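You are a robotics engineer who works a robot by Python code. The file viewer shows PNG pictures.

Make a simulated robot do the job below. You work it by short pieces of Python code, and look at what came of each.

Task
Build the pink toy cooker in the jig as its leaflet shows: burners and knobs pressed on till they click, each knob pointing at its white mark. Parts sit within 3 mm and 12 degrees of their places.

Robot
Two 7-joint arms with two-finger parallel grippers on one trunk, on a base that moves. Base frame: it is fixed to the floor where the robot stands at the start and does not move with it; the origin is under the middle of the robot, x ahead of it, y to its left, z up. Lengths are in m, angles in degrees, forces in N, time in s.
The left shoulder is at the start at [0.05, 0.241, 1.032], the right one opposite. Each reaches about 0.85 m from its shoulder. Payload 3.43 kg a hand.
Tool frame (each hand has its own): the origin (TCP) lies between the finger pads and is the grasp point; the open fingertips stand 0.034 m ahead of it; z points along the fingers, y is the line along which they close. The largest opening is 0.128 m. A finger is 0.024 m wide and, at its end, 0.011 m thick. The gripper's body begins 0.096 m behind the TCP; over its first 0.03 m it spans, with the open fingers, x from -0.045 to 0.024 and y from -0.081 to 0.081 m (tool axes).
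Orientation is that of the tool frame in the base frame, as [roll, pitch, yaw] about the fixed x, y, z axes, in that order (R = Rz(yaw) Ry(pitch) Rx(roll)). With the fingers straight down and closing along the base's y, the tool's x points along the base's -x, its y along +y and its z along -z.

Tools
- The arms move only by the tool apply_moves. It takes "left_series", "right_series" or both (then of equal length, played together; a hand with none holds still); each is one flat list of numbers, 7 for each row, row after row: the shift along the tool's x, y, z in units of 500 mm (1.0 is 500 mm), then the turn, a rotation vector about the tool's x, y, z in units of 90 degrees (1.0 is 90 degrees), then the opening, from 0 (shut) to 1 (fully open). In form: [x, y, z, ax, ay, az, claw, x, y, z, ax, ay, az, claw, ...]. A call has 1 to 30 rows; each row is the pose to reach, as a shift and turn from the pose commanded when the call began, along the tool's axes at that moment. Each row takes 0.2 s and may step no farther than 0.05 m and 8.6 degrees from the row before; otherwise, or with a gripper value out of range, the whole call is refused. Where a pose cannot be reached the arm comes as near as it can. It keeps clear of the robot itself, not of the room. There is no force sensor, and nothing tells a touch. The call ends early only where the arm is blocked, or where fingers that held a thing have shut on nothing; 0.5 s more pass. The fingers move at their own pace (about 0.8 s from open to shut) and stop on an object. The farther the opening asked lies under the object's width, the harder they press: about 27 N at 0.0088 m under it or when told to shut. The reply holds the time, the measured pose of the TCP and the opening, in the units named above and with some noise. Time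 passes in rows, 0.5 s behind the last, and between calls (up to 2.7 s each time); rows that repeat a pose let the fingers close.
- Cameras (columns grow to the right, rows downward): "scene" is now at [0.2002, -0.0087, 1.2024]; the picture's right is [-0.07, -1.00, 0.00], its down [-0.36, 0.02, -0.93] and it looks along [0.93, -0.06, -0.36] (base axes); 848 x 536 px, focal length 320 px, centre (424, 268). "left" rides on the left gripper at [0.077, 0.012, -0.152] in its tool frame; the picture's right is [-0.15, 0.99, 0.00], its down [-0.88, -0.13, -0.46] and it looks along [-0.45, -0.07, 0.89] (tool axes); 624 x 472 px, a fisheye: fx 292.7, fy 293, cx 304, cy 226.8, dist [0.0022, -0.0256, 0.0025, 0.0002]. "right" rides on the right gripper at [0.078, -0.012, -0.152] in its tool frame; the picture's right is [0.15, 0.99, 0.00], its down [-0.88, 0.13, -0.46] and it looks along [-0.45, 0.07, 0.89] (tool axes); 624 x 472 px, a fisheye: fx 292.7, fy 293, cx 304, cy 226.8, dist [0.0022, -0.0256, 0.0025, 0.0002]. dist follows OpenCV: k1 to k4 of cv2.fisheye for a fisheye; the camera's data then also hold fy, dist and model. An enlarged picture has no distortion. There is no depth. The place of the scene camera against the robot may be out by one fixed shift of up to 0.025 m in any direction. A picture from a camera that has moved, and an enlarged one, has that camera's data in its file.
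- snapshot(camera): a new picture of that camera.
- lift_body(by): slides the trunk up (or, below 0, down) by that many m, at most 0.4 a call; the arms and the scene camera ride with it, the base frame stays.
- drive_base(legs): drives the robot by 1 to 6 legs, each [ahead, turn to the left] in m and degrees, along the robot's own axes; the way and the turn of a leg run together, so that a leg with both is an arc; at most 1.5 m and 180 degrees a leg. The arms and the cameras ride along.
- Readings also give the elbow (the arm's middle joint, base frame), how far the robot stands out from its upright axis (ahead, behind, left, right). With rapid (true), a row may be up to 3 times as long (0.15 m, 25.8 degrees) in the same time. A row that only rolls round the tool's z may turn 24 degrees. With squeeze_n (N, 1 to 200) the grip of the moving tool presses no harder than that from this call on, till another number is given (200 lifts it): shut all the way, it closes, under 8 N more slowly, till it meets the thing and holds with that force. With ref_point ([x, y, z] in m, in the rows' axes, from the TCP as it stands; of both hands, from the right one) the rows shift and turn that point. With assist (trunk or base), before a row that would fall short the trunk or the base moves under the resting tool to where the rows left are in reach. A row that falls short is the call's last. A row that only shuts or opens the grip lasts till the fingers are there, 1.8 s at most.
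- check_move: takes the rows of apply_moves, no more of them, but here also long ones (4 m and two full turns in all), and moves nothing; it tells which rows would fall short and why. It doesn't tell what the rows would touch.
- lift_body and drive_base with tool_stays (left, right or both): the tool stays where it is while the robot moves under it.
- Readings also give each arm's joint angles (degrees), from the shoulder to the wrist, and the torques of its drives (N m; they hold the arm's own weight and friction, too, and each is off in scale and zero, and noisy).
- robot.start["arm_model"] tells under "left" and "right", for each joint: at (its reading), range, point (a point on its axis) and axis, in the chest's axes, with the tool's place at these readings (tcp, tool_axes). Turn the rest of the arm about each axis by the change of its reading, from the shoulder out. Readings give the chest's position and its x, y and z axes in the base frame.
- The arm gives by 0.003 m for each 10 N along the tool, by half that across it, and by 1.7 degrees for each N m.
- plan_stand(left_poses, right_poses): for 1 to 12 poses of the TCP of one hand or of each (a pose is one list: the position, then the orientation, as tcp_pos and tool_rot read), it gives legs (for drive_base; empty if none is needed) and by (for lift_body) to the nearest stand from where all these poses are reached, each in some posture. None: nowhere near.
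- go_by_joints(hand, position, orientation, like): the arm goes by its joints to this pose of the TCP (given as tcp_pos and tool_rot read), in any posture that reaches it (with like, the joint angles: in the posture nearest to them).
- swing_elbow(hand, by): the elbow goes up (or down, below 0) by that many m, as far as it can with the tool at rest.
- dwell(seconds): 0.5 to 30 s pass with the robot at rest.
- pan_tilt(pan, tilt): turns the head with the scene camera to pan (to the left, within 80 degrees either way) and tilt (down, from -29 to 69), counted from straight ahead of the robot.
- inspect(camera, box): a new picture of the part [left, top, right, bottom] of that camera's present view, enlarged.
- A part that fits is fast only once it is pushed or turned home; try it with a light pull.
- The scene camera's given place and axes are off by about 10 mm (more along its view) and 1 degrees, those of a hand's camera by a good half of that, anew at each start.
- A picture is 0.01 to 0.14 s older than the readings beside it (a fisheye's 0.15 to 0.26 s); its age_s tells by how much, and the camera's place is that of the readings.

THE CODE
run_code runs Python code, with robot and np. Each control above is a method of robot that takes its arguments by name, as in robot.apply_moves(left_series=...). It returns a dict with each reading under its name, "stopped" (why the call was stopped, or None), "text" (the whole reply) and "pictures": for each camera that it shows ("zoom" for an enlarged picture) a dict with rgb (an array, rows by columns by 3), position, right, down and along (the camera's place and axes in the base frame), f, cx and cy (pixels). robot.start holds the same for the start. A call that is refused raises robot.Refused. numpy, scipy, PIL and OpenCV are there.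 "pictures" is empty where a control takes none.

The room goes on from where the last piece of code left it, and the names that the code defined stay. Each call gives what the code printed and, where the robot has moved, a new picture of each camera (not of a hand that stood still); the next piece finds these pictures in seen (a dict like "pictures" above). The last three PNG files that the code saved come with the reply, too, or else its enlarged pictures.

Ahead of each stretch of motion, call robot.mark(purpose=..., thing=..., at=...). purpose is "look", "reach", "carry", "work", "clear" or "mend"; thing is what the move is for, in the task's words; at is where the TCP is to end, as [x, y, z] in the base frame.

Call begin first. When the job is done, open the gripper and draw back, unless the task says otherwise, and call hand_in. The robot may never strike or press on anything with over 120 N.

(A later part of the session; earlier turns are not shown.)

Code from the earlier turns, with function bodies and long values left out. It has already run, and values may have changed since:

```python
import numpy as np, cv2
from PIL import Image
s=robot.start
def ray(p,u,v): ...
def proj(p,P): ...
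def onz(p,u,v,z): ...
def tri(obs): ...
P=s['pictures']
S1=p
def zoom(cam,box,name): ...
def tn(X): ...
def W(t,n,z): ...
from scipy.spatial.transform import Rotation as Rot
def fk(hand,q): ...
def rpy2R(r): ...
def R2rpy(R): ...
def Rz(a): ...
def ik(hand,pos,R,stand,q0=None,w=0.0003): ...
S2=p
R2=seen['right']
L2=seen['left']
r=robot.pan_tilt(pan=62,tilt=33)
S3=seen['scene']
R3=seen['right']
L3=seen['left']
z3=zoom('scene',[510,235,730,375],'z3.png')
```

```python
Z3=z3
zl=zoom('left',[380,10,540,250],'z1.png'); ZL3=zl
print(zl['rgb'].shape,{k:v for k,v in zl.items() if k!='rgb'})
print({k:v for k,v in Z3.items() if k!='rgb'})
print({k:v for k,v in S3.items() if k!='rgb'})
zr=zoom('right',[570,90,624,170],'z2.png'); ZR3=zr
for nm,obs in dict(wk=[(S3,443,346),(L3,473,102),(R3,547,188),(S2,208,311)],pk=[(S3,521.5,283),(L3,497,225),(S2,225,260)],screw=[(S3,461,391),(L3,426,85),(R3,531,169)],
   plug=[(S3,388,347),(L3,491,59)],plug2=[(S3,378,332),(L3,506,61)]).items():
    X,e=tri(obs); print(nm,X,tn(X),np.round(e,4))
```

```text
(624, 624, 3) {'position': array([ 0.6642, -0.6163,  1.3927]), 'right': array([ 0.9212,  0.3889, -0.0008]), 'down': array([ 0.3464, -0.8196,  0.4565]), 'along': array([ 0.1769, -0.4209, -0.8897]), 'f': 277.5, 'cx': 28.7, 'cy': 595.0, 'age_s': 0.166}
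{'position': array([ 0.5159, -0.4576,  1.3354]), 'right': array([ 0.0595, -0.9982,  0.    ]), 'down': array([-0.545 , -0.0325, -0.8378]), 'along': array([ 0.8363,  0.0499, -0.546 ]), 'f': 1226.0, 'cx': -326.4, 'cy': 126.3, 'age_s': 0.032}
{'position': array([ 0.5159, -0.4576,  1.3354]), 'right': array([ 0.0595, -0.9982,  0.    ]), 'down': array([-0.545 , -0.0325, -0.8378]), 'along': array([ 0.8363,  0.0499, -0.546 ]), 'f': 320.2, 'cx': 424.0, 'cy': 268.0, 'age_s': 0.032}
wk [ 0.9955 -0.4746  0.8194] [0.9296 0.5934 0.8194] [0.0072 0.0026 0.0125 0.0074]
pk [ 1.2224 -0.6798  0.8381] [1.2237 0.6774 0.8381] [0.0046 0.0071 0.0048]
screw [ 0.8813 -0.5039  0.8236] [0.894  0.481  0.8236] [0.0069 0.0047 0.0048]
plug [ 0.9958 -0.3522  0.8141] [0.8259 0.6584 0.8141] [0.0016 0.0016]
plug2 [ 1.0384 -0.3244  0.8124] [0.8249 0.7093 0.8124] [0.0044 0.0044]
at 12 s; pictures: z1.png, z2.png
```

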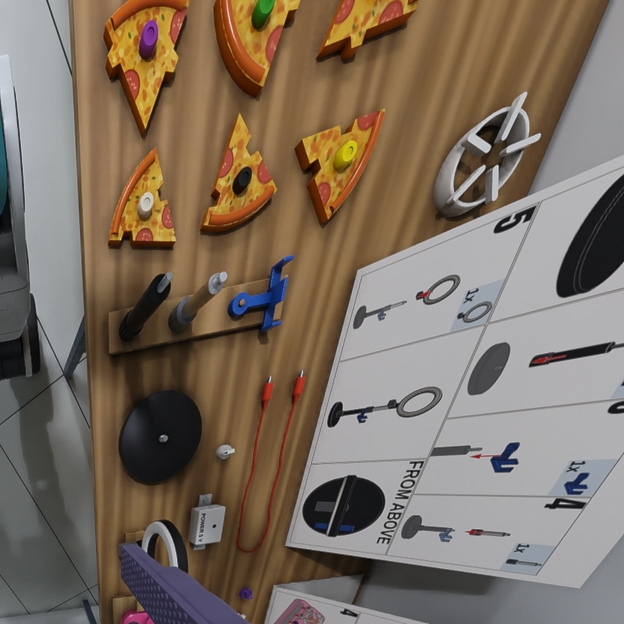

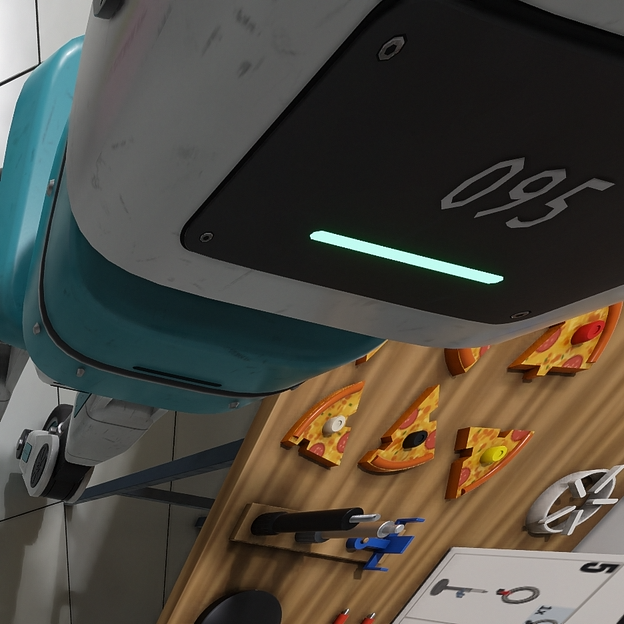

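```python
for nm,obs in dict(hub=[(ZL3,495,152),(P['scene'],427,275),(ZR3,587,496)],bl=[(ZL3,357,270),(P['scene'],473,289),(ZR3,452,548),(S2,78,374)],
   tr=[(S3,452,174),(ZL3,582,587),(S2,107,200),(P['scene'],540,180)],br=[(S3,477,282),(ZL3,287,545),(S2,191,275)],
   post=[(ZL3,168,275),(ZR3,378,517),(S2,225,306)],post2=[(ZL3,222,276),(S2,191,320)],
   ringtop=[(S3,577,291),(S2,273,224)],
   cl_tl=[(S3,481,167),(S2,130,189),(S1,108,136)],cl_tr=[(S3,584,151),(S2,200,167),(S1,190,125)]).items():
    X,e=tri(obs); print(nm,X,tn(X),np.round(e,4))
for nm,uv,z in [('red1',(324,141),0.82),('red2',(313,70),0.82),('grate',(172,155),0.835),('purple',(48,184),0.82),('wk2',(610,215),0.82),('wk3',(772,256),0.82),
   ('pegL',(361,248),0.865),('pegR',(478,194),0.865),('s1',(458,360),0.855),('s4',(612,275),0.855),('tray',(633,117),0.835),('tray',(541,156),0.835),('tray',(428,96),0.835),('tray',(512,62),0.835)]:
    print(nm,tn(onz(Z3,*uv,z)))
print(tn(onz(S3,745,303,0.81)))
zz=zoom('left',[470,0,560,40],'z1.png')
print({k:v for k,v in zz.items() if k!='rgb'})
```

```text
hub [ 1.0724 -0.0818  0.8313] [0.637  0.8666 0.8313] [0.0017 0.0142 0.0131]
bl [ 1.0214 -0.2094  0.8126] [0.7183 0.7558 0.8126] [0.006  0.008  0.0137 0.0091]
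tr [ 1.3338 -0.4853  1.0906] [1.1177 0.8748 1.0906] [0.0049 0.0046 0.0078 0.0082]
br [ 1.2224 -0.5612  0.8364] [1.1232 0.7401 0.8364] [0.0037 0.0045 0.0031]
post [ 0.7391 -0.4034  0.9661] [0.7334 0.4136 0.9661] [0.0044 0.0085 0.007 ]
post2 [ 0.8008 -0.3602  0.9412] [0.7295 0.4888 0.9412] [0.0036 0.0036]
ringtop [ 0.9256 -0.6763  1.0295] [1.0637 0.4274 1.0295] [0.0057 0.0057]
cl_tl [ 1.3914 -0.5594  1.0947] [1.2111 0.8844 1.0947] [0.0016 0.0047 0.0035]
cl_tr [ 1.5984 -0.8987  1.0927] [1.6085 0.8805 1.0927] [0.003  0.0069 0.0041]
red1 [1.4614 0.6374 0.82  ]
red2 [1.5452 0.7122 0.82  ]
grate [1.326  0.6648 0.835 ]
purple [1.2391 0.6951 0.82  ]
wk2 [1.5554 0.4812 0.82  ]
wk3 [1.6031 0.4043 0.82  ]
pegL [1.3095 0.5099 0.865 ]
pegR [1.4256 0.51   0.865 ]
s1 [1.2825 0.4262 0.855 ]
s4 [1.4335 0.427  0.855 ]
tray [1.6717 0.5346 0.835 ]
tray [1.5586 0.5368 0.835 ]
tray [1.5637 0.6278 0.835 ]
tray [1.6726 0.6284 0.835 ]
[1.6933 0.364  0.81  ]
{'position': array([ 0.6642, -0.6163,  1.3927]), 'right': array([ 0.9212,  0.3889, -0.0008]), 'down': array([ 0.3464, -0.8196,  0.4565]), 'along': array([ 0.1769, -0.4209, -0.8897]), 'f': 456.2, 'cx': -354.5, 'cy': 978.2, 'age_s': 0.166}
at 12 s; pictures: z1.png
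```

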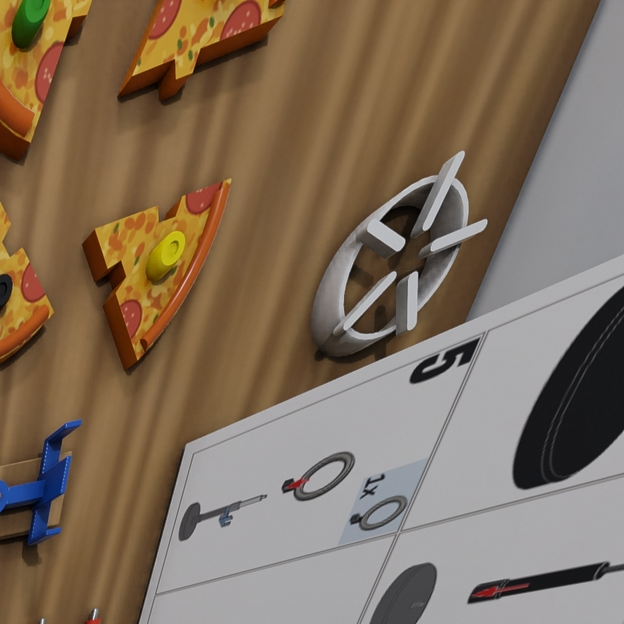

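```python
tips=np.array([onz(zz,*uv,0.832) for uv in [(462,152),(485,221),(411,330),(343,333),(373,221)]])
c=tips.mean(0); print(c,tn(c))
for tp in tips: d=tp-c; print(np.hypot(*d[:2]),np.degrees(np.arctan2(d[1],d[0]))%360,np.degrees(np.arctan2(d[1],d[0]))%72)
print('back edge',tn(onz(zz,470,315,0.81)),tn(onz(zz,598,5,0.81)))
# gripper body extents from start picture
p=P['scene']
def onx(p,u,v,x):
    o,d=ray(p,u,v); return o+d*(x-o[0])/d[0]
for uv,x in [((240,70),0.395),((263,95),0.44),((296,160),0.425),((250,140),0.395),((186,40),0.418),((25,40),0.40)]:
    print(uv,onx(p,*uv,x)-np.array(s['left_tcp_pos']))
st=(0.3566,-0.4057,-58.8,1.192)
rng=np.random.default_rng(0)
for yaw in (122,140,160,180,200,212):
    print('yaw',yaw)
    for q0 in ([100,118,-112,70,-90,76,-160],[90,100,-140,70,-60,60,-160],[60,110,-140,70,-30,50,-160],[80,90,-146,70,-20,50,-160]):
        q,e,ea,pp=ik('left',[c[0],c[1],0.85],rpy2R([180,0,yaw]),st,np.array(q0,float))
        print('   ',q.round(),round(e,4),round(ea,2),tn(pp[3]))
```

```text
[ 1.0731 -0.0838  0.832 ] [0.6391 0.8661 0.832 ]
0.045416211722380855 112.99238174706318 40.99238174706318
0.04427972301030158 43.27722523477577 43.27722523477577
0.04600985993178021 328.53872702019464 40.53872702019463
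0.04699387737150623 258.8113400995203 42.81134009952031
0.0446720844696916 182.62891620940667 38.62891620940667
back edge [0.6714 0.9552 0.81  ] [0.5324 0.9519 0.81  ]
(240, 70) [-0.0234 -0.0678  0.1584]
(263, 95) [ 0.0216 -0.0607  0.1529]
(296, 160) [ 0.0066 -0.0806  0.1136]
(250, 140) [-0.0234 -0.0665  0.1252]
(186, 40) [-0.0004 -0.0323  0.1766]
(25, 40) [-0.0184  0.0342  0.1708]
yaw 122
    [ -32.  110.  -69.   59. -164.  -50.  -92.] 0.0001 0.05 [0.6438 0.6246 1.2653]
    [ -32.  110.  -69.   59. -164.  -50.  -92.] 0.0001 0.05 [0.6438 0.6246 1.2653]
    [ -51.  113.  -65.   59. -145.  -53. -102.] 0.0001 0.04 [0.6776 0.6188 1.253 ]
    [ -45.  112.  -66.   59. -150.  -52.  -99.] 0.0001 0.04 [0.6677 0.6207 1.2577]
yaw 140
    [  43.  116.  -96.   90.  -90.   38. -172.] 0.0283 20.42 [0.5077 0.6168 1.2762]
    [  43.  116.  -96.   90.  -90.   38. -172.] 0.0283 20.42 [0.5078 0.6168 1.2763]
    [  43.  116.  -96.   90.  -90.   38. -172.] 0.0283 20.42 [0.508  0.6168 1.2764]
    [  43.  116.  -96.   90.  -90.   38. -172.] 0.0283 20.42 [0.5079 0.6168 1.2763]
yaw 160
    [  81.  116. -109.   77.  -90.   63. -172.] 0.0189 11.86 [0.4698 0.616  1.2039]
    [  81.  116. -109.   77.  -90.   63. -172.] 0.0189 11.86 [0.4698 0.6161 1.204 ]
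    [  81.  116. -109.   77.  -90.   63. -172.] 0.0189 11.86 [0.4699 0.6161 1.2042]
    [  81.  116. -109.   77.  -90.   63. -172.] 0.0189 11.86 [0.4699 0.6161 1.2042]
yaw 180
    [ 102.  116. -114.   62.  -90.   75. -172.] 0.0034 1.83 [0.4774 0.6173 1.1587]
    [ 102.  115. -114.   62.  -90.   75. -172.] 0.0034 1.83 [0.4775 0.6175 1.1595]
    [ 102.  115. -114.   62.  -89.   75. -172.] 0.0034 1.83 [0.4777 0.6177 1.1607]
    [ 102.  115. -114.   62.  -89.   75. -172.] 0.0034 1.83 [0.4777 0.6177 1.1605]
yaw 200
    [ 103.  114. -115.   59.  -87.   76. -156.] 0.0 0.0 [0.4833 0.6196 1.1595]
    [  83.  111. -112.   59.  -72.   67. -157.] 0.0 0.0 [0.4962 0.6256 1.1961]
    [  56.  108. -104.   59.  -53.   59. -162.] 0.0 0.0 [0.5231 0.6299 1.2314]
    [  63.  109. -106.   59.  -58.   61. -161.] 0.0 0.01 [0.5157 0.6291 1.2239]
yaw 212
    [ 102.  114. -115.   59.  -87.   76. -144.] 0.0 0.0 [0.4834 0.6196 1.1598]
    [  82.  111. -112.   59.  -72.   67. -145.] 0.0 0.0 [0.4968 0.6258 1.1974]
    [  55.  108. -103.   59.  -52.   58. -151.] 0.0 0.01 [0.5247 0.63   1.2329]
    [  62.  109. -106.   59.  -57.   60. -149.] 0.0 0.01 [0.517  0.6293 1.2253]
at 12 s; pictures: none, as the robot has not moved
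```

```python
from scipy.interpolate import PchipInterpolator
from scipy.spatial.transform import Slerp
last=r; CMD={}; 
def meas(h,rr=None):
    rr=rr or last
    return np.array(rr[h+'_tcp_pos'],float), rpy2R(rr[h+'_tool_rot'])
def sync(h,op=None):
    p,R=meas(h); CMD[h]=[p,R,op if op is not None else CMD[h][2]]
sync('left',0.128); sync('right',0.128)
def down(yaw): return rpy2R([180,0,yaw])
def path(h,wps,step=0.045,ang=7.8,n=None,ease=True):
    p0,R0,o0=CMD[h]
    Ps=[p0];Rs=[R0];Os=[o0]
    for w in wps:
        Ps.append(np.array(w[0],float)); Rs.append(Rs[-1] if w[1] is None else w[1]); Os.append(Os[-1] if len(w)<3 or w[2] is None else w[2])
    d=[max(np.linalg.norm(Ps[i+1]-Ps[i])/step,np.degrees(Rot.from_matrix(Rs[i+1]@Rs[i].T).magnitude())/ang,1e-3) for i in range(len(wps))]
    u=np.r_[0,np.cumsum(d)]
    fp=PchipInterpolator(u,np.array(Ps)); fr=Slerp(u,Rot.from_matrix(np.array(Rs)))
    k=n or max(1,int(np.ceil(u[-1])))
    while True:
        w=np.ones(k)
        if ease and k>=3: w[0]=0.6; w[-1]=0.5
        uu=np.minimum(np.cumsum(w)/w.sum()*u[-1],u[-1])
        pp=fp(uu); RR=fr(uu).as_matrix(); oo=np.interp(uu,u,Os)
        dp=np.linalg.norm(np.diff(np.vstack([p0,pp]),axis=0),axis=1).max()
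        Ra=[R0]+list(RR); da=max(np.degrees(Rot.from_matrix(Ra[i+1]@Ra[i].T).magnitude()) for i in range(k))
        if n or (dp<=min(step*1.08,0.0495) and da<=min(ang*1.08,8.5)): break
        k+=1
    return [(pp[i],RR[i],oo[i]) for i in range(k)]
def rows(h,poses):
    p0,R0,_=CMD[h]; out=[]
    for p,R,o in poses:
        out+=list(R0.T@(p-p0)/0.5)+list(np.degrees(Rot.from_matrix(R0.T@R).as_rotvec())/90)+[float(np.clip(o/0.128,0,1))]
    return [float(x) for x in out]
def check(**k):
    return robot.check_move(**{h+'_series':rows(h,v) for h,v in k.items()})['text']
def play(quiet=False,opts={},**k):
    global last
    n=len(next(iter(k.values())))
    for i in range(0,n,30):
        last=robot.apply_moves(**{h+'_series':rows(h,v[i:i+30]) for h,v in k.items()},**opts)
        for h,v in k.items(): CMD[h]=list(v[min(i+30,n)-1])
        if last['stopped']:
            print('STOPPED',last['text']); raise RuntimeError('stopped')
    if not quiet:
        for h in k: rep(h)
    return last
def rep(h):
    p,R=meas(h)
    print(h,'t=%.1f'%last['time'],'tn',tn(p),'rot',last[h+'_tool_rot'],'err mm',(tn(p-CMD[h][0])*1000).round(1),'w',last[h+'_gripper_width'],'q',last[h+'_joint angles'],'elb',tn(last[h+'_elbow']).round(3),'chest',last['chest position'])
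G1=c.copy()
pl=path('left',[(W(0.90,0.50,1.19),down(156),0.115),(W(0.72,0.72,1.10),down(195),0.10),(W(0.632,0.835,0.975),down(221),0.098)])
print(len(pl)); print(check(left=pl))
q=np.array(last['left_joint angles'])
for p,R,o in pl:
    q,e,ea,pp=ik('left',p,R,st,q); print(tn(p),q.round(),round(e,4),round(ea,1),tn(pp[3]))
```

```text
18
left hand would fall short: row 8, 9, 10, 11, 12, 13, 14, 15, 16, 17, 18 (row 8: joint 1, 6 at its end (1 is at the shoulder); short by 0.008 m and 1.0 degrees; another posture of the arm reaches the last pose; with assist the robot looks for a place from which the rows are in reach)
[0.9513 0.2528 1.2379] [ 123.   34.  -83.   88.  -62.  115. -115.] 0.0 0.0 [0.8124 0.4826 1.3386]
[0.9497 0.301  1.2314] [ 125.   42.  -86.   91.  -62.  115. -115.] 0.0 0.0 [0.7897 0.5166 1.3321]
[0.9453 0.3478 1.2239] [ 127.   49.  -91.   93.  -62.  115. -115.] 0.0 0.0 [0.7638 0.5458 1.3247]
[0.9377 0.3927 1.2156] [ 131.   55.  -96.   95.  -63.  115. -116.] 0.0 0.0 [0.736  0.5701 1.3167]
[0.9268 0.4351 1.2067] [ 136.   62. -103.   96.  -64.  115. -116.] 0.0 0.0 [0.707  0.5899 1.308 ]
[0.9124 0.4745 1.1971] [ 144.   67. -112.   98.  -66.  115. -117.] 0.0 0.0 [0.6773 0.6053 1.2988]
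[0.8941 0.5104 1.187 ] [ 155.   72. -125.   99.  -67.  115. -117.] 0.0 0.0 [0.6469 0.617  1.2891]
[0.8707 0.5454 1.1763] [ 170.   75. -141.  100.  -69.  115. -117.] 0.0073 0.3 [0.621  0.6245 1.2788]
[0.8432 0.5802 1.1649] [ 170.   76. -145.   96.  -72.  115. -117.] 0.0386 2.8 [0.6211 0.6258 1.274 ]
[0.8134 0.6145 1.1523] [ 170.   79. -147.   92.  -77.  115. -117.] 0.0709 3.1 [0.619  0.6297 1.2596]
[0.7829 0.6481 1.1384] [ 169.   82. -147.   84.  -83.  115. -121.] 0.1009 3.0 [0.617  0.6334 1.2416]
[0.7535 0.6805 1.1228] [ 165.   83. -147.   71.  -87.  115. -129.] 0.1196 6.2 [0.6186 0.6344 1.2338]
[0.7268 0.7116 1.1053] [ 161.   83. -147.   52.  -91.  115. -142.] 0.1224 10.1 [0.622  0.634  1.2335]
[0.7034 0.7411 1.0845] [ 156.   82. -147.   33.  -91.  115. -155.] 0.1089 13.7 [0.628  0.6328 1.2371]
[0.6815 0.7694 1.0579] [ 152.   82. -147.   19.  -91.  115. -162.] 0.0853 16.4 [0.631  0.6328 1.2341]
[0.6608 0.7965 1.0269] [ 165.   87. -147.   19. -105.  115. -160.] 0.0648 16.5 [0.6131 0.637  1.2137]
[0.6413 0.8224 0.9928] [ 125.  121.  -90.   78. -116.  115. -132.] 0.0 0.0 [0.4712 0.6049 1.1099]
[0.632 0.835 0.975] [ 125.  122.  -91.   75. -117.  112. -132.] 0.0 0.0 [0.47   0.6038 1.1076]
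at 12 s; pictures: scene
```

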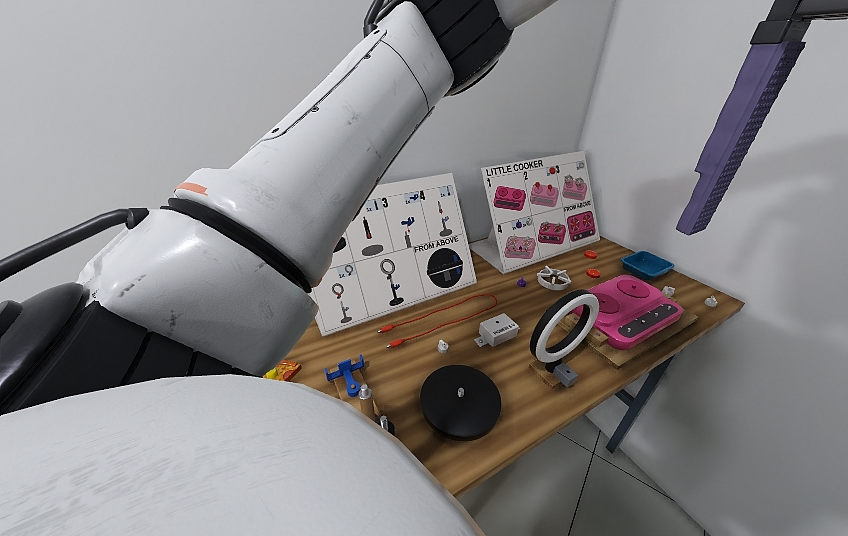

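```python
cands={
 'a':[(W(0.93,0.40,1.09),down(152),0.115),(W(0.80,0.62,1.02),down(183),0.10),(W(0.67,0.73,0.99),down(206),0.10),(W(0.632,0.835,0.965),down(221),0.098)],
 'b':[(W(0.93,0.36,1.07),down(152),0.115),(W(0.82,0.60,0.98),down(183),0.10),(W(0.67,0.70,0.965),down(206),0.10),(W(0.632,0.835,0.955),down(221),0.098)]}
for k,w in cands.items():
    pl=path('left',w); print(k,len(pl)); print(check(left=pl))
    q=np.array(last['left_joint angles'])
    for p,R,o in pl:
        q,e,ea,pp=ik('left',p,R,st,q); print(tn(p),q.round(),round(e,4),round(ea,1),tn(pp[3]))
```

```text
a 19
every row is in reach
[0.9529 0.2425 1.2201] [ 120.   34.  -82.   90.  -63.  113. -113.] 0.0 0.0 [0.8201 0.4803 1.3285]
[0.9534 0.2749 1.1863] [ 117.   41.  -84.   96.  -65.  111. -109.] 0.0 0.0 [0.8082 0.512  1.3079]
[0.9509 0.3079 1.1552] [ 115.   48.  -85.  102.  -68.  109. -106.] 0.0 0.0 [0.7911 0.5409 1.2884]
[0.9455 0.3411 1.1276] [ 113.   54.  -87.  106.  -70.  107. -104.] 0.0 0.0 [0.7696 0.5664 1.2703]
[0.9377 0.3744 1.1045] [ 112.   61.  -88.  110.  -73.  106. -103.] 0.0 0.0 [0.7446 0.5881 1.2542]
[0.9275 0.4074 1.0864] [ 111.   68.  -90.  112.  -75.  105. -102.] 0.0 0.0 [0.7171 0.6058 1.2401]
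[0.9138 0.443  1.0716] [ 110.   75.  -90.  114.  -77.  105. -102.] 0.0 0.0 [0.6852 0.6207 1.2264]
[0.8961 0.481  1.0587] [ 109.   82.  -91.  115.  -80.  105. -103.] 0.0 0.0 [0.6493 0.6317 1.2126]
[0.8751 0.5197 1.0475] [ 109.   89.  -91.  116.  -82.  106. -106.] 0.0 0.0 [0.6118 0.6378 1.199 ]
[0.8512 0.5575 1.0373] [ 109.   97.  -91.  115.  -84.  106. -108.] 0.0 0.0 [0.5751 0.6387 1.1863]
[0.8248 0.5926 1.0279] [ 109.  103.  -91.  115.  -87.  107. -111.] 0.0 0.0 [0.5408 0.6351 1.175 ]
[0.7965 0.6234 1.0189] [ 108.  110.  -91.  114.  -89.  107. -113.] 0.0 0.0 [0.5096 0.6281 1.1652]
[0.7641 0.6513 1.011 ] [ 108.  116.  -90.  112.  -91.  108. -115.] 0.0 0.0 [0.4794 0.6178 1.1563]
[0.729  0.6786 1.0039] [ 107.  121.  -89.  110.  -93.  108. -118.] 0.0 0.0 [0.452  0.6051 1.149 ]
[0.6952 0.7059 0.9968] [ 107.  126.  -88.  107.  -95.  108. -120.] 0.0 0.0 [0.4309 0.5931 1.1442]
[0.6666 0.734  0.9888] [ 107.  129.  -88.  102.  -97.  107. -122.] 0.0 0.0 [0.4188 0.5852 1.1421]
[0.6474 0.7697 0.9798] [ 106.  128.  -89.   94.  -99.  105. -125.] 0.0 0.0 [0.4203 0.5864 1.1435]
[0.6359 0.8126 0.9701] [ 106.  125.  -90.   82. -101.  102. -127.] 0.0 0.0 [0.4354 0.5963 1.148 ]
[0.632 0.835 0.965] [ 106.  122.  -90.   75. -102.  100. -129.] 0.0 0.0 [0.4473 0.6031 1.151 ]
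b 20
every row is in reach
[0.9514 0.2372 1.2164] [ 120.   33.  -82.   91.  -63.  113. -112.] 0.0 0.0 [0.8217 0.4783 1.3281]
[0.9501 0.2615 1.1767] [ 117.   39.  -84.   98.  -65.  109. -107.] 0.0 0.0 [0.8127 0.5071 1.3069]
[0.9465 0.2876 1.1402] [ 114.   46.  -86.  104.  -68.  106. -102.] 0.0 0.0 [0.7988 0.5338 1.2869]
[0.9411 0.3153 1.108 ] [112.  52. -88. 109. -71. 103. -99.] 0.0 0.0 [0.7806 0.5581 1.2686]
[0.9341 0.3444 1.0814] [110.  58. -90. 113. -74. 101. -96.] 0.0 0.0 [0.7584 0.5796 1.2526]
[0.926  0.3753 1.0606] [108.  65. -91. 116. -76. 100. -95.] 0.0 0.0 [0.7326 0.5982 1.2388]
[0.9165 0.4125 1.042 ] [107.  72. -93. 117. -79.  99. -96.] 0.0 0.0 [0.7007 0.6151 1.2249]
[0.9047 0.4538 1.025 ] [106.  79. -94. 118. -82.  99. -98.] 0.0 0.0 [0.6647 0.6281 1.2118]
[0.89   0.4963 1.01  ] [ 105.   87.  -95.  117.  -85.   98. -101.] 0.0 0.0 [0.6277 0.636  1.2003]
[0.8716 0.5368 0.9973] [ 104.   93.  -96.  116.  -87.   98. -105.] 0.0 0.0 [0.592  0.6389 1.1905]
[0.8487 0.5722 0.9872] [ 104.  100.  -96.  115.  -89.   98. -107.] 0.0 0.0 [0.558  0.6375 1.1821]
[0.8205 0.5996 0.9801] [ 103.  106.  -96.  116.  -90.   98. -109.] 0.0 0.0 [0.5245 0.6322 1.1745]
[0.7864 0.6229 0.9754] [ 103.  113.  -95.  116.  -91.   99. -110.] 0.0 0.0 [0.489  0.6223 1.1669]
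[0.7487 0.6474 0.9718] [ 103.  120.  -94.  116.  -93.   99. -112.] 0.0 0.0 [0.4545 0.6078 1.1602]
[0.711  0.6719 0.9687] [ 102.  126.  -92.  114.  -94.  100. -115.] 0.0 0.0 [0.4254 0.5916 1.1555]
[0.6769 0.6951 0.9657] [ 102.  131.  -92.  111.  -95.  100. -117.] 0.0 0.0 [0.4046 0.5773 1.1526]
[0.6516 0.7218 0.9625] [ 102.  133.  -91.  106.  -96.   99. -119.] 0.0 0.0 [0.3959 0.5706 1.152 ]
[0.6382 0.7623 0.9594] [ 101.  131.  -91.   96.  -97.   98. -122.] 0.0 0.0 [0.4046 0.5775 1.1544]
[0.6329 0.8103 0.9564] [ 101.  126.  -91.   83.  -98.   97. -126.] 0.0 0.0 [0.4275 0.5933 1.1591]
[0.632 0.835 0.955] [ 101.  122.  -92.   75.  -98.   96. -128.] 0.0 0.0 [0.4435 0.6026 1.1621]
at 12 s; pictures: scene
```

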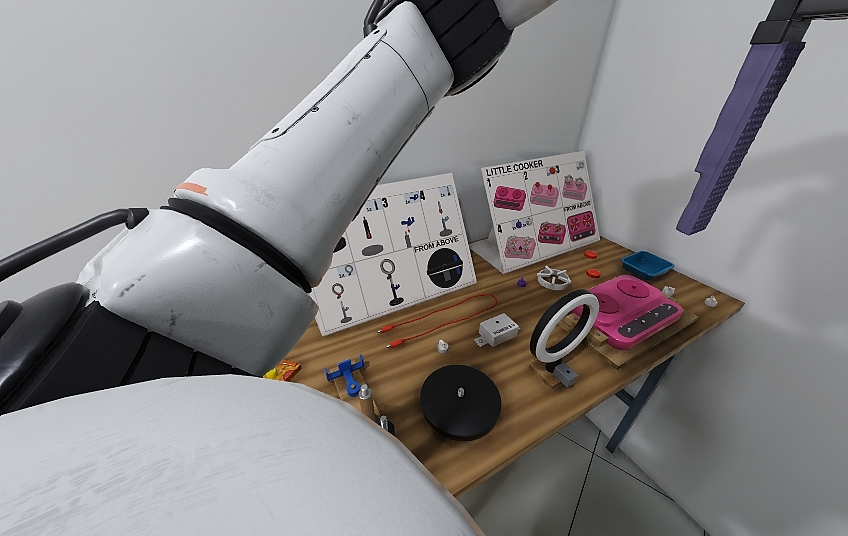

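```python
robot.mark(purpose="reach",thing="white burner grate by the pizza",at=[float(G1[0]),float(G1[1]),0.85])
pl=path('left',[(W(0.93,0.40,1.09),down(152),0.115),(W(0.80,0.62,1.02),down(183),0.10),(W(0.68,0.72,0.99),down(205),0.10),(W(0.635,0.795,0.97),down(218),0.098)])
print(check(left=pl))
play(left=pl)
def snap(h):
    p=robot.snapshot(camera=h)['pictures'][h]
    if h!='scene': p['tool']=meas(h); p['w']=last[h+'_gripper_width']
    return p
def zat(cam,X,half,name,p=None,asp=None):
    p=p or snap(cam); uv=proj(p,X); H,Wd=p['rgb'].shape[:2]; a=asp or (H/Wd if cam=='scene' else 1)
    z=zoom(cam,[max(0,uv[0]-half),max(0,uv[1]-half*a),min(Wd,uv[0]+half),min(H,uv[1]+half*a)],name)
    if cam!='scene': z['tool']=meas(cam); z['w']=last[cam+'_gripper_width']
    return z
A1=snap('left'); A1z=zat('left',G1,60,'z1.png')
```

```text
every row is in reach
left t=15.7 tn [0.6352 0.7962 0.9685] rot [-180.0, 0.0, -142.0] err mm [ 0.2  1.2 -1.5] w 0.1 q [90.8, 127.1, -87.8, 86.8, -90.7, 92.9, -123.7] elb [0.418 0.589 1.19 ] chest [0.3572, -0.4048, 1.1915]
at 16 s; pictures: scene, left, z1.png
```

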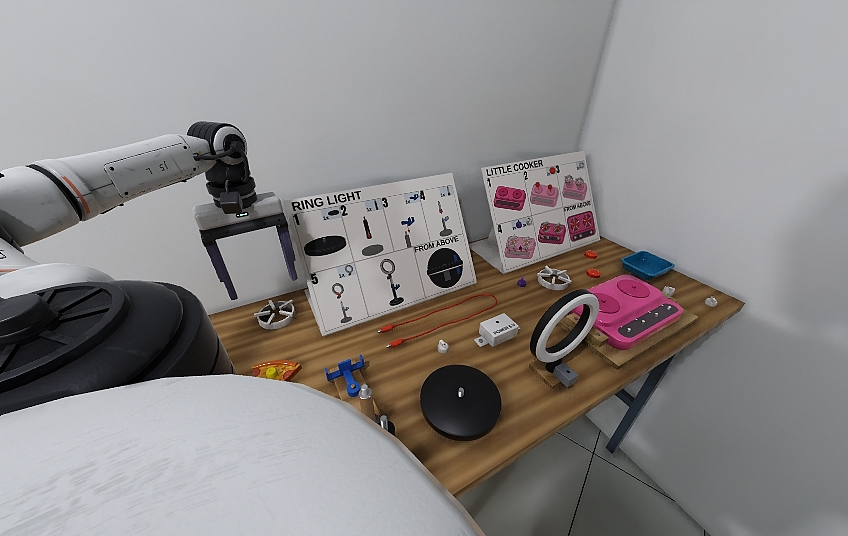

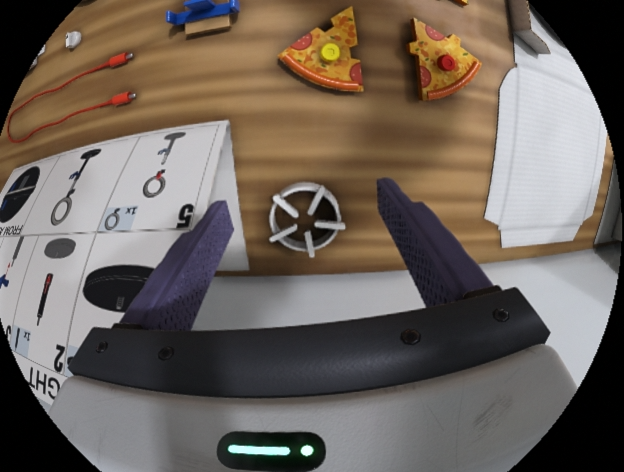

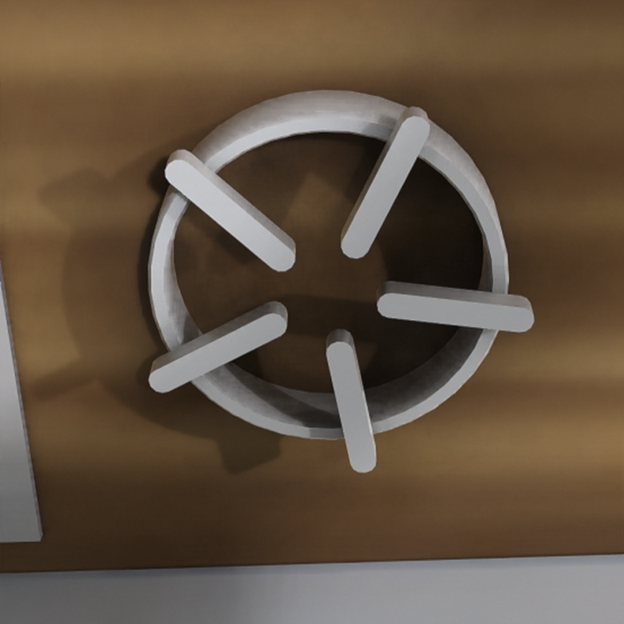

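```python
def toolpt(p,v): return p['tool'][0]+p['tool'][1]@np.array(v,float)
def draw(z,pts,name,col=(0,255,0),r=3):
    im=np.ascontiguousarray(z['rgb']).copy()
    for X in pts:
        uv=proj(z,X); cv2.circle(im,(int(round(uv[0]*16)),int(round(uv[1]*16))),int(r*16),col,1,cv2.LINE_AA,4)
    Image.fromarray(im).save(name)
w=A1['w']
FA=zat('left',toolpt(A1,[0,-w/2,0.015]),40,'z1.png'); FB=zat('left',toolpt(A1,[0,w/2,0.015]),40,'z2.png')
draw(FA,[toolpt(A1,[x,-w/2,z]) for x in(-.012,.012) for z in (0.034,0,)],'z1.png')
draw(FB,[toolpt(A1,[x,w/2,z]) for x in(-.012,.012) for z in (0.034,0,)],'z2.png')
S4=snap('scene')
S4z=zoom('scene',[170,190,400,340],'z3.png')
pT,RT=A1['tool']; print(RT.T@(A1['position']-pT),RT.T@A1['right'],RT.T@A1['down'],RT.T@A1['along'],w)
print({k:v for k,v in FA.items() if k!='rgb'})
```

```text
[ 0.0761  0.0116 -0.1532] [-0.1479  0.989  -0.0019] [-0.881  -0.1326 -0.4541] [-0.4493 -0.0655  0.891 ] 0.1
{'position': array([ 0.9446, -0.1552,  1.1217]), 'right': array([-0.4924,  0.8704,  0.0019]), 'down': array([0.7759, 0.4379, 0.4541]), 'along': array([ 0.3944,  0.225 , -0.891 ]), 'f': 2088.6, 'cx': 889.0, 'cy': 325.7, 'age_s': 0.171, 'tool': (array([ 1.0117, -0.1175,  0.9685]), array([[-0.788 , -0.6157,  0.    ],
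       [-0.6157,  0.788 , -0.    ],
       [ 0.    , -0.    , -1.    ]])), 'w': 0.1}
at 16 s; pictures: z1.png, z2.png, z3.png
```

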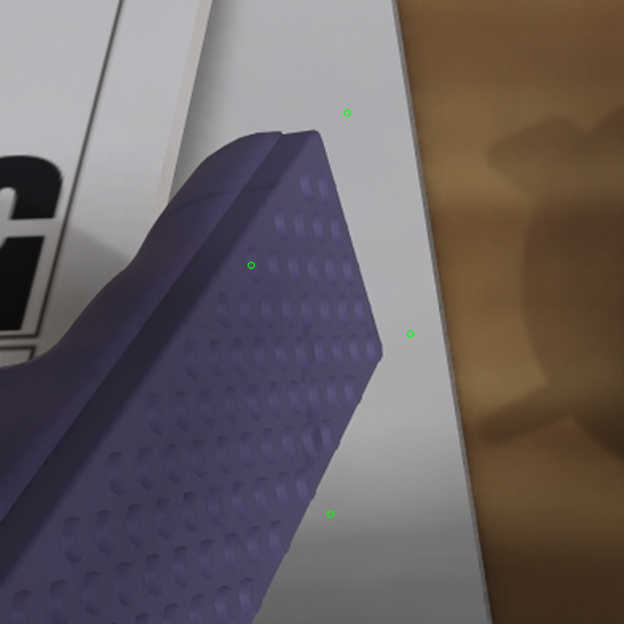

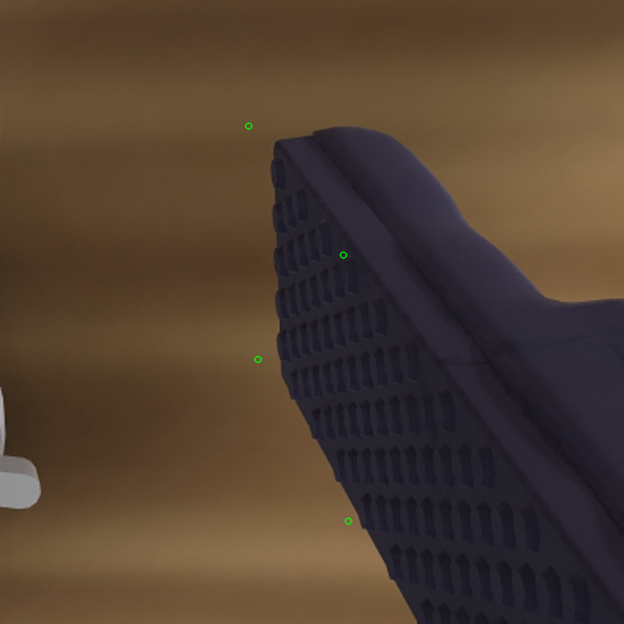

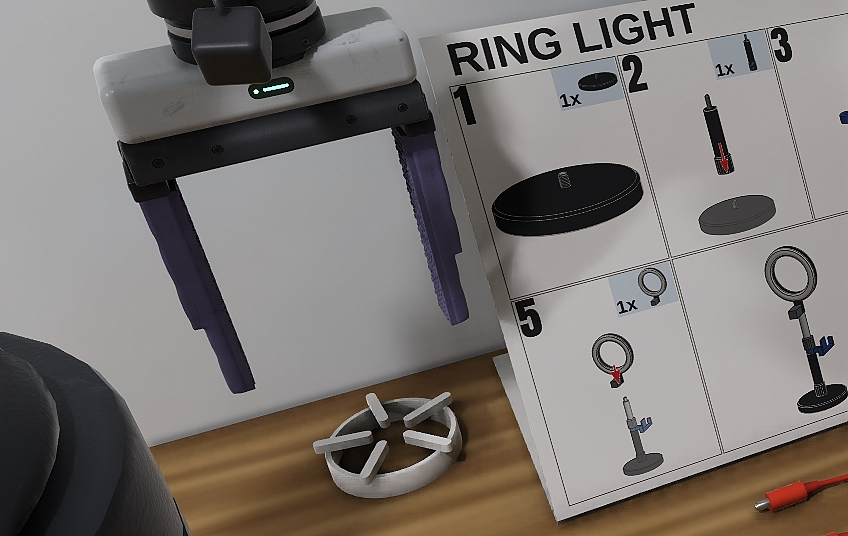

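```python
tipsA=[(416,127),(521,319),(363,459),(162,379),(180,173)]  # centres of round outer ends (top)
innA=[(353,246),(389,306),(339,353),(275,323),(283,259)]
tipsS=[(446,443),(446,394),(372,396),(318,443),(367,472)]
for z in (0.830,0.835,0.84):
    tp=np.array([onz(A1z,*uv,z) for uv in tipsA]); c=tp.mean(0)
    print(z,tn(c),np.linalg.norm((tp-c)[:,:2],axis=1),np.degrees(np.arctan2(*(tp-c)[:,1::-1].T))%72)
for uv in [(229,121),(247,270),(0,168)]: print(tn(onz(A1,*uv,0.81)))
print(tn(onz(FA,398,0,0.81)),tn(onz(FA,491,623,0.81)))
print('top-left',tn(tri([(S4z,419,38),(P['scene'],441,184)])[0]))
print('bl',tn(tri([(S4z,557,523),(P['scene'],473,289)])[0]))
print('hub',tn(tri([(S4z,390,430),(P['scene'],427,275)])[0]))
for nm,v,uv in [('tipL',[0.012,0.05,0.034],(254,390)),('tipR',[0.012,-0.05,0.034],(454,324))]:
    print(nm,proj(S4z,toolpt(A1,v)),uv)
print('hub from left views',tn(tri([(A1z,328.4,291.4),(zz,414.8,251.4)])[0]))
print('yellow',tn(tri([(A1,330,51),(zz,172,247),(L2,226,324)])[0]))
print('plug',tri([(A1,135,53),(ZL3,270,375)]),tri([(A1,137,95),(ZL3,302,369)]))
```

```text
0.83 [0.636  0.8631 0.83  ] [0.0433 0.0431 0.0429 0.0429 0.0428] [40.7275 40.088  40.4165 40.353  40.62  ]
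0.835 [0.6359 0.8606 0.835 ] [0.0426 0.0423 0.0422 0.0422 0.0421] [40.7275 40.088  40.4165 40.353  40.62  ]
0.84 [0.6358 0.8582 0.84  ] [0.0418 0.0416 0.0415 0.0415 0.0413] [40.7275 40.088  40.4165 40.353  40.62  ]
[0.7125 0.7478 0.81  ]
[0.7158 0.9386 0.81  ]
[1.185 0.734 0.81 ]
[0.7115 0.818  0.81  ] [0.7122 0.9351 0.81  ]
top-left [0.7066 0.9003 1.093 ]
bl [0.7075 0.7519 0.8229]
hub [0.6298 0.8651 0.8457]
tipL [283.7882 417.8652] (254, 390)
tipR [470.6943 354.6976] (454, 324)
hub from left views [0.6376 0.8605 0.8356]
yellow [0.6046 0.6833 0.8293]
plug (array([ 0.9867, -0.353 ,  0.8126]), [0.0031032855531069733, 0.00310266964928272]) (array([ 1.0305, -0.3267,  0.8125]), [0.002095469600320098, 0.0020946413424069205])
at 16 s; pictures: none, as the robot has not moved
```

```python
Rg=down(220.4)
pl=path('left',[(W(0.629,0.835,0.945),down(220)),(W(0.629,0.855,0.89),Rg,0.1)],step=0.035)
print(check(left=pl))
play(left=pl)
G1=W(0.636,0.8606,0.835)
A2=snap('left'); A2z=zat('left',G1,75,'z1.png')
S5z=zoom('scene',[190,200,420,350],'z3.png')
```

```text
every row is in reach
left t=16.9 tn [0.6292 0.8526 0.8886] rot [-179.9, -0.1, -139.8] err mm [ 0.2 -2.4 -1.4] w 0.1 q [96.9, 118.8, -104.5, 66.8, -89.6, 80.8, -132.8] elb [0.455 0.612 1.174] chest [0.3562, -0.4057, 1.1936]
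at 17 s; pictures: scene, left, z1.png, z3.png
```

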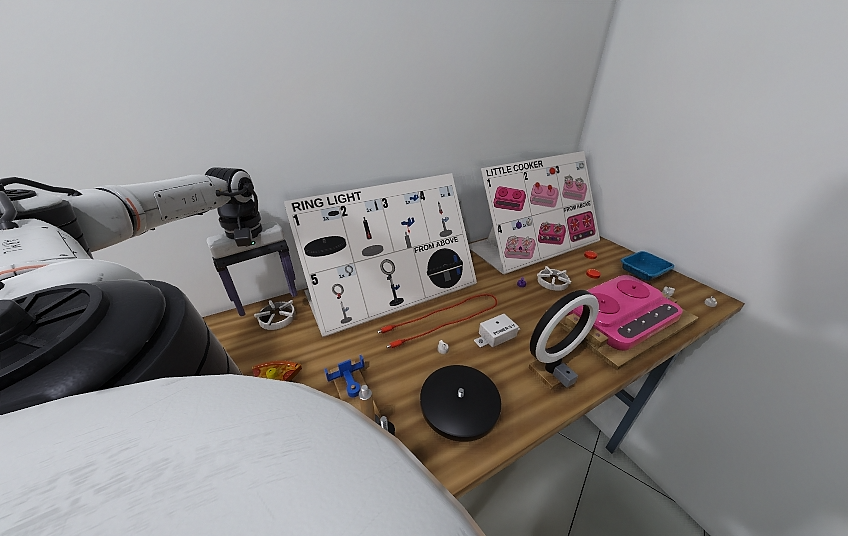

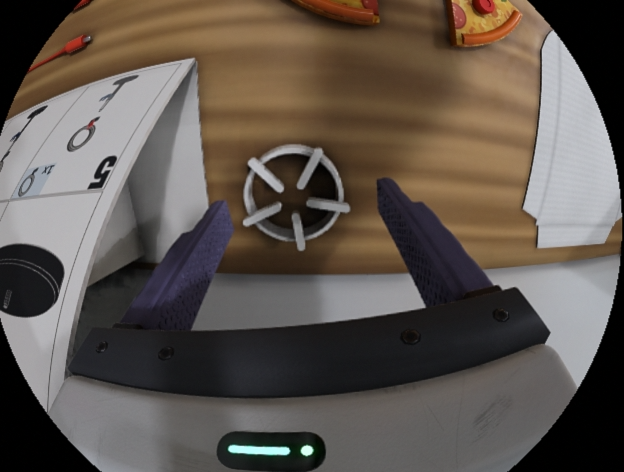

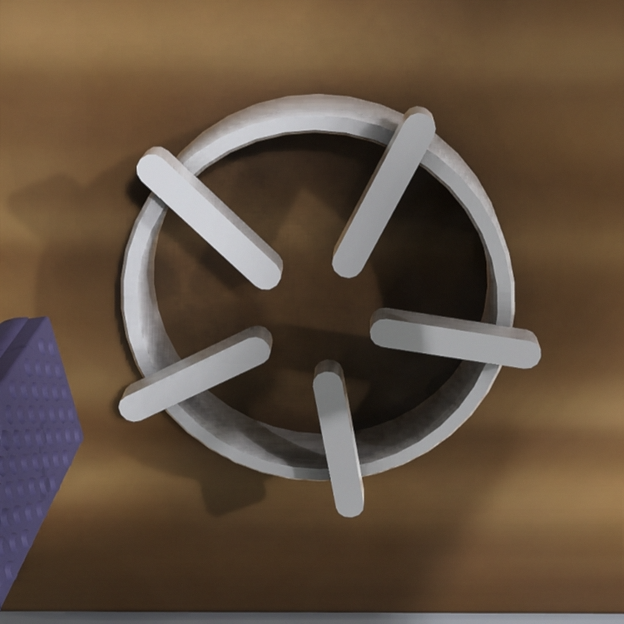

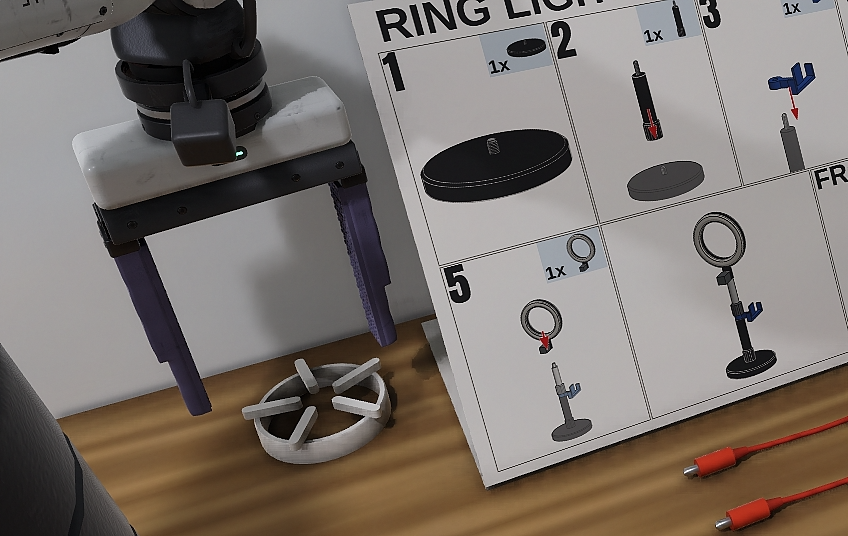

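```python
tipsB=[(420,125),(526,354),(350,503),(134,406),(152,169)]
innB=[(348,263),(385,333),(328,385),(256,351),(267,274)]
X=np.array([tri([(A1z,*a),(A2z,*b)])[0] for a,b in zip(tipsA+innA,tipsB+innB)])
print(np.array([tn(x) for x in X])); print([np.round(tri([(A1z,*a),(A2z,*b)])[1][0],4) for a,b in zip(tipsA+innA,tipsB+innB)])
print(tn(X.mean(0)))
for p,cm in ((A1,(W(0.635,0.795,0.97),down(218))),(A2,(CMD['left'][0],CMD['left'][1]))):
    print('vs meas',p['tool'][1].T@(p['position']-p['tool'][0]),p['tool'][1].T@p['along'],'vs cmd',cm[1].T@(p['position']-cm[0]),cm[1].T@p['along'],cm[1].T@p['right'])
for i in range(3):
    rr=robot.snapshot(camera='left'); print(rr['pictures']['left']['position'],rr['text'])
print('leaf corner',tn(tri([(A1,229,121),(A2,196,58.5)])[0]),'box corner',tn(tri([(A1,502,246.5),(A2,537.5,247.5)])[0]),'plug',tn(tri([(A1,137,95),(A2,92,37)])[0]))
# ring outer radius at top
for z in (0.825,0.829):
  pp=np.array([onz(A2z,*uv,z) for uv in [(121,285),(515,300),(310,481),(200,444),(460,431),(135,350)]])
  A_=np.c_[2*pp[:,:2],np.ones(len(pp))]; so=np.linalg.lstsq(A_,(pp[:,:2]**2).sum(1),rcond=None)[0]; print(z,tn([so[0],so[1],z]),np.sqrt(so[2]+so[0]**2+so[1]**2))
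for zz_,uvs in((FA,[(318,130),(383,352)]),(FB,[(277,141),(283,372)])):
    for uv in uvs:
        print([ (A1['tool'][1].T@(onz(zz_,*uv,A1['tool'][0][2]-d)-A1['tool'][0])*1000).round(1) for d in (0.034,0.030,0.026)])
```

```text
[[0.6168 0.8222 0.8353]
 [0.5932 0.8723 0.8243]
 [0.6303 0.937  0.7779]
 [0.6742 0.8799 0.8327]
 [0.6654 0.8294 0.8373]
 [0.6303 0.849  0.8331]
 [0.6229 0.8643 0.8318]
 [0.6345 0.8781 0.8268]
 [0.6487 0.8688 0.8296]
 [0.6454 0.8497 0.8372]]
[np.float64(0.0006), np.float64(0.001), np.float64(0.0018), np.float64(0.0007), np.float64(0.0004), np.float64(0.0006), np.float64(0.0007), np.float64(0.0009), np.float64(0.0007), np.float64(0.0006)]
[0.6362 0.8651 0.8266]
vs meas [ 0.0761  0.0116 -0.1532] [-0.4493 -0.0655  0.891 ] vs cmd [ 0.0749  0.0113 -0.1517] [-0.4493 -0.0655  0.891 ] [-0.1479  0.989  -0.0019]
vs meas [ 0.0754  0.0127 -0.1532] [-0.4505 -0.0681  0.8902] vs cmd [ 0.0775  0.0133 -0.1519] [-0.4487 -0.0712  0.8909] [-0.1504  0.9886  0.0033]
[ 0.9907 -0.1212  1.0419] taken
[ 0.9907 -0.1212  1.0419] taken
[ 0.9907 -0.1212  1.0419] taken
leaf corner [0.7106 0.7468 0.8171] box corner [0.3413 0.9256 0.8071] plug [0.8182 0.7002 0.8162]
0.825 [0.6363 0.8618 0.825 ] 0.039880990749656654
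0.829 [0.6362 0.8602 0.829 ] 0.03914551835224749
[array([ 10.7, -53.2,  34. ]), array([ 12.1, -51.8,  30. ]), array([ 13.5, -50.5,  26. ])]
[array([-13.7, -53.2,  34. ]), array([-11.7, -51.9,  30. ]), array([ -9.8, -50.5,  26. ])]
[array([10.1, 52.6, 34. ]), array([11.5, 51.7, 30. ]), array([12.9, 50.8, 26. ])]
[array([-13.8,  52.4,  34. ]), array([-11.9,  51.6,  30. ]), array([-9.9, 50.7, 26. ])]
at 17 s; pictures: none, as the robot has not moved
```

```python
def circ(C,r,n=72,a0=0,a1=360):
    a=np.radians(np.linspace(a0,a1,n,endpoint=False)); return np.array(C)+np.c_[r*np.cos(a),r*np.sin(a),0*a]
def projN(p,X):
    if p.get('model')=='fisheye': return np.array([proj(p,x) for x in X])
    q=np.array(X)-p['position']; z=q@p['along']
    return np.c_[p['cx']+p['f']*(q@p['right'])/z,p['cy']+p['f']*(q@p['down'])/z]
def overlay(z,curves,name,scale=1.5,cols=[(0,255,0),(0,255,255),(255,255,0),(255,0,0),(0,0,255)]):
    im=cv2.resize(np.ascontiguousarray(z['rgb']),None,fx=scale,fy=scale,interpolation=cv2.INTER_CUBIC)
    for i,cv in enumerate(curves):
        for uv in projN(z,cv):
            u=(uv+0.5)*scale-0.5
            if abs(u).max()<5000: cv2.circle(im,(int(round(u[0]*16)),int(round(u[1]*16))),16,cols[i%len(cols)],-1,cv2.LINE_AA,4)
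    Image.fromarray(im).save(name)
Cg=W(0.6362,0.8603,0.829)
for z in (0.808,0.811,0.814,0.817):
    print(z,np.linalg.norm((onz(A1z,328,89.5,z)-Cg)[:2]),np.linalg.norm((onz(A2z,315,95,z)-Cg)[:2]))
cv=[circ(Cg,0.0392),circ(Cg-[0,0,0.017],0.0392)]
overlay(A1z,cv,'z1.png'); overlay(A2z,cv,'z2.png')
# scene: ring wall height at near side
a=onz(S5z,322,441,0.829); o,d=ray(S5z,329,462); k=((a-o)[:2]@d[:2])/(d[:2]@d[:2]); print('wall h',a-(o+k*d))
S5y=zoom('scene',[245,292,305,332],'z3.png')
```

```text
0.808 0.03739645081017212 0.038614729479418075
0.811 0.038387708619868545 0.039192784173020474
0.814 0.039378983187012905 0.03977132501872722
0.817 0.040370273277189804 0.0403503311052767
wall h [ 0.     -0.      0.0184]
at 17 s; pictures: z1.png, z2.png, z3.png
```

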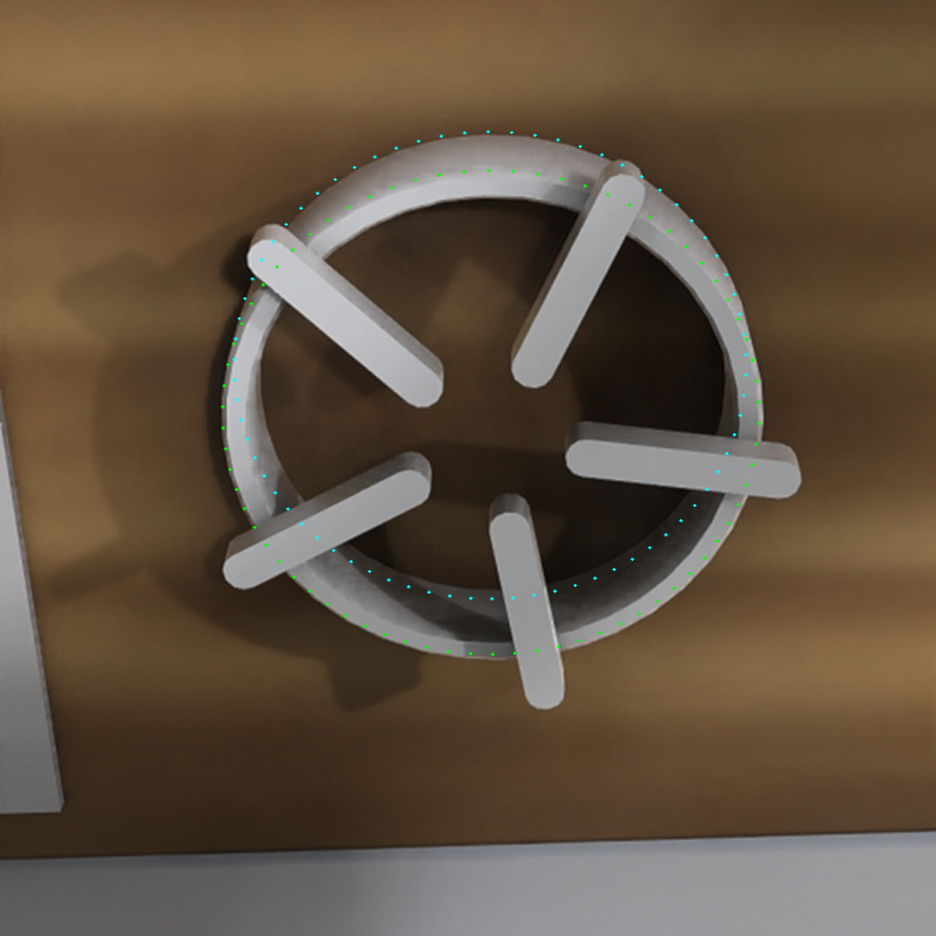

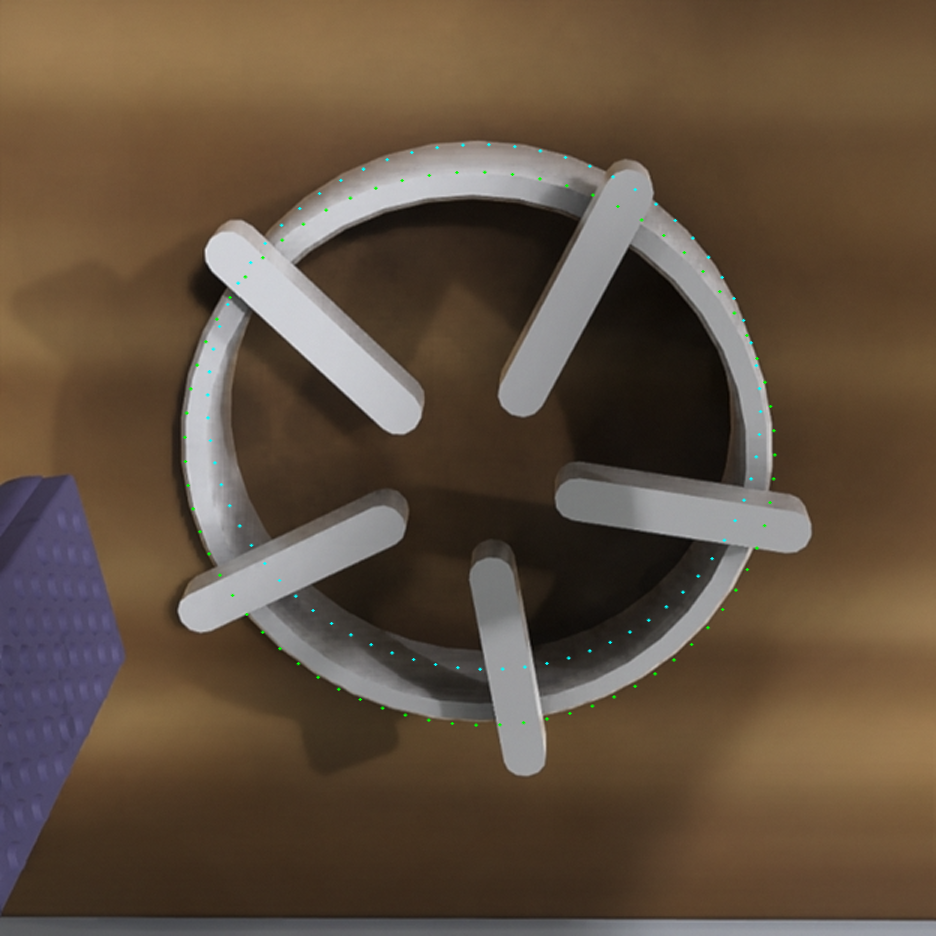

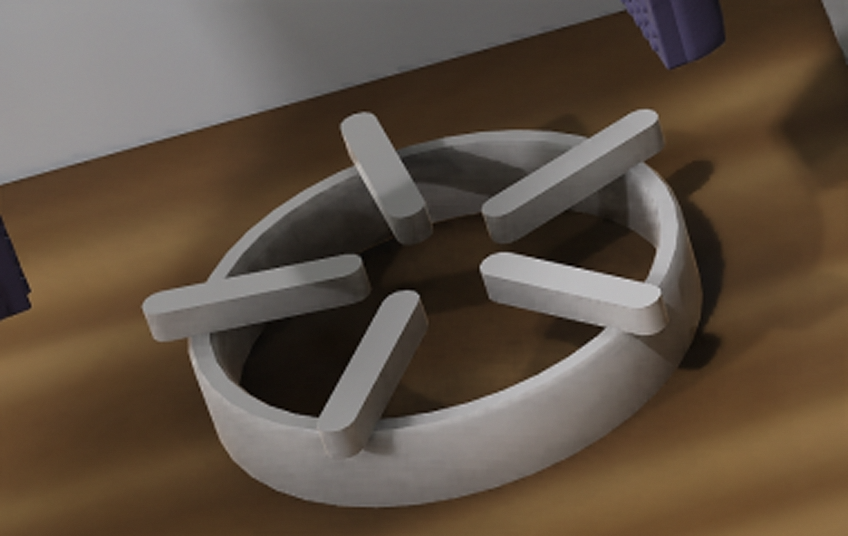

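```python
pl=path('left',[(W(0.632,0.855,0.849),Rg,0.098)],step=0.018)
play(left=pl)
A3=snap('left'); A3z=zat('left',toolpt(A3,[0,0,0.02]),105,'z1.png')
overlay(A3z,cv,'z1.png')
S6y=zoom('scene',[235,285,315,340],'z3.png')
```

```text
left t=18.0 tn [0.6328 0.8554 0.8467] rot [-179.9, 0.0, -139.8] err mm [ 0.8  0.4 -2.3] w 0.1 q [99.7, 116.5, -114.4, 63.5, -86.8, 74.0, -133.7] elb [0.472 0.616 1.167] chest [0.3563, -0.4056, 1.1936]
at 18 s; pictures: scene, left, z1.png, z3.png
```

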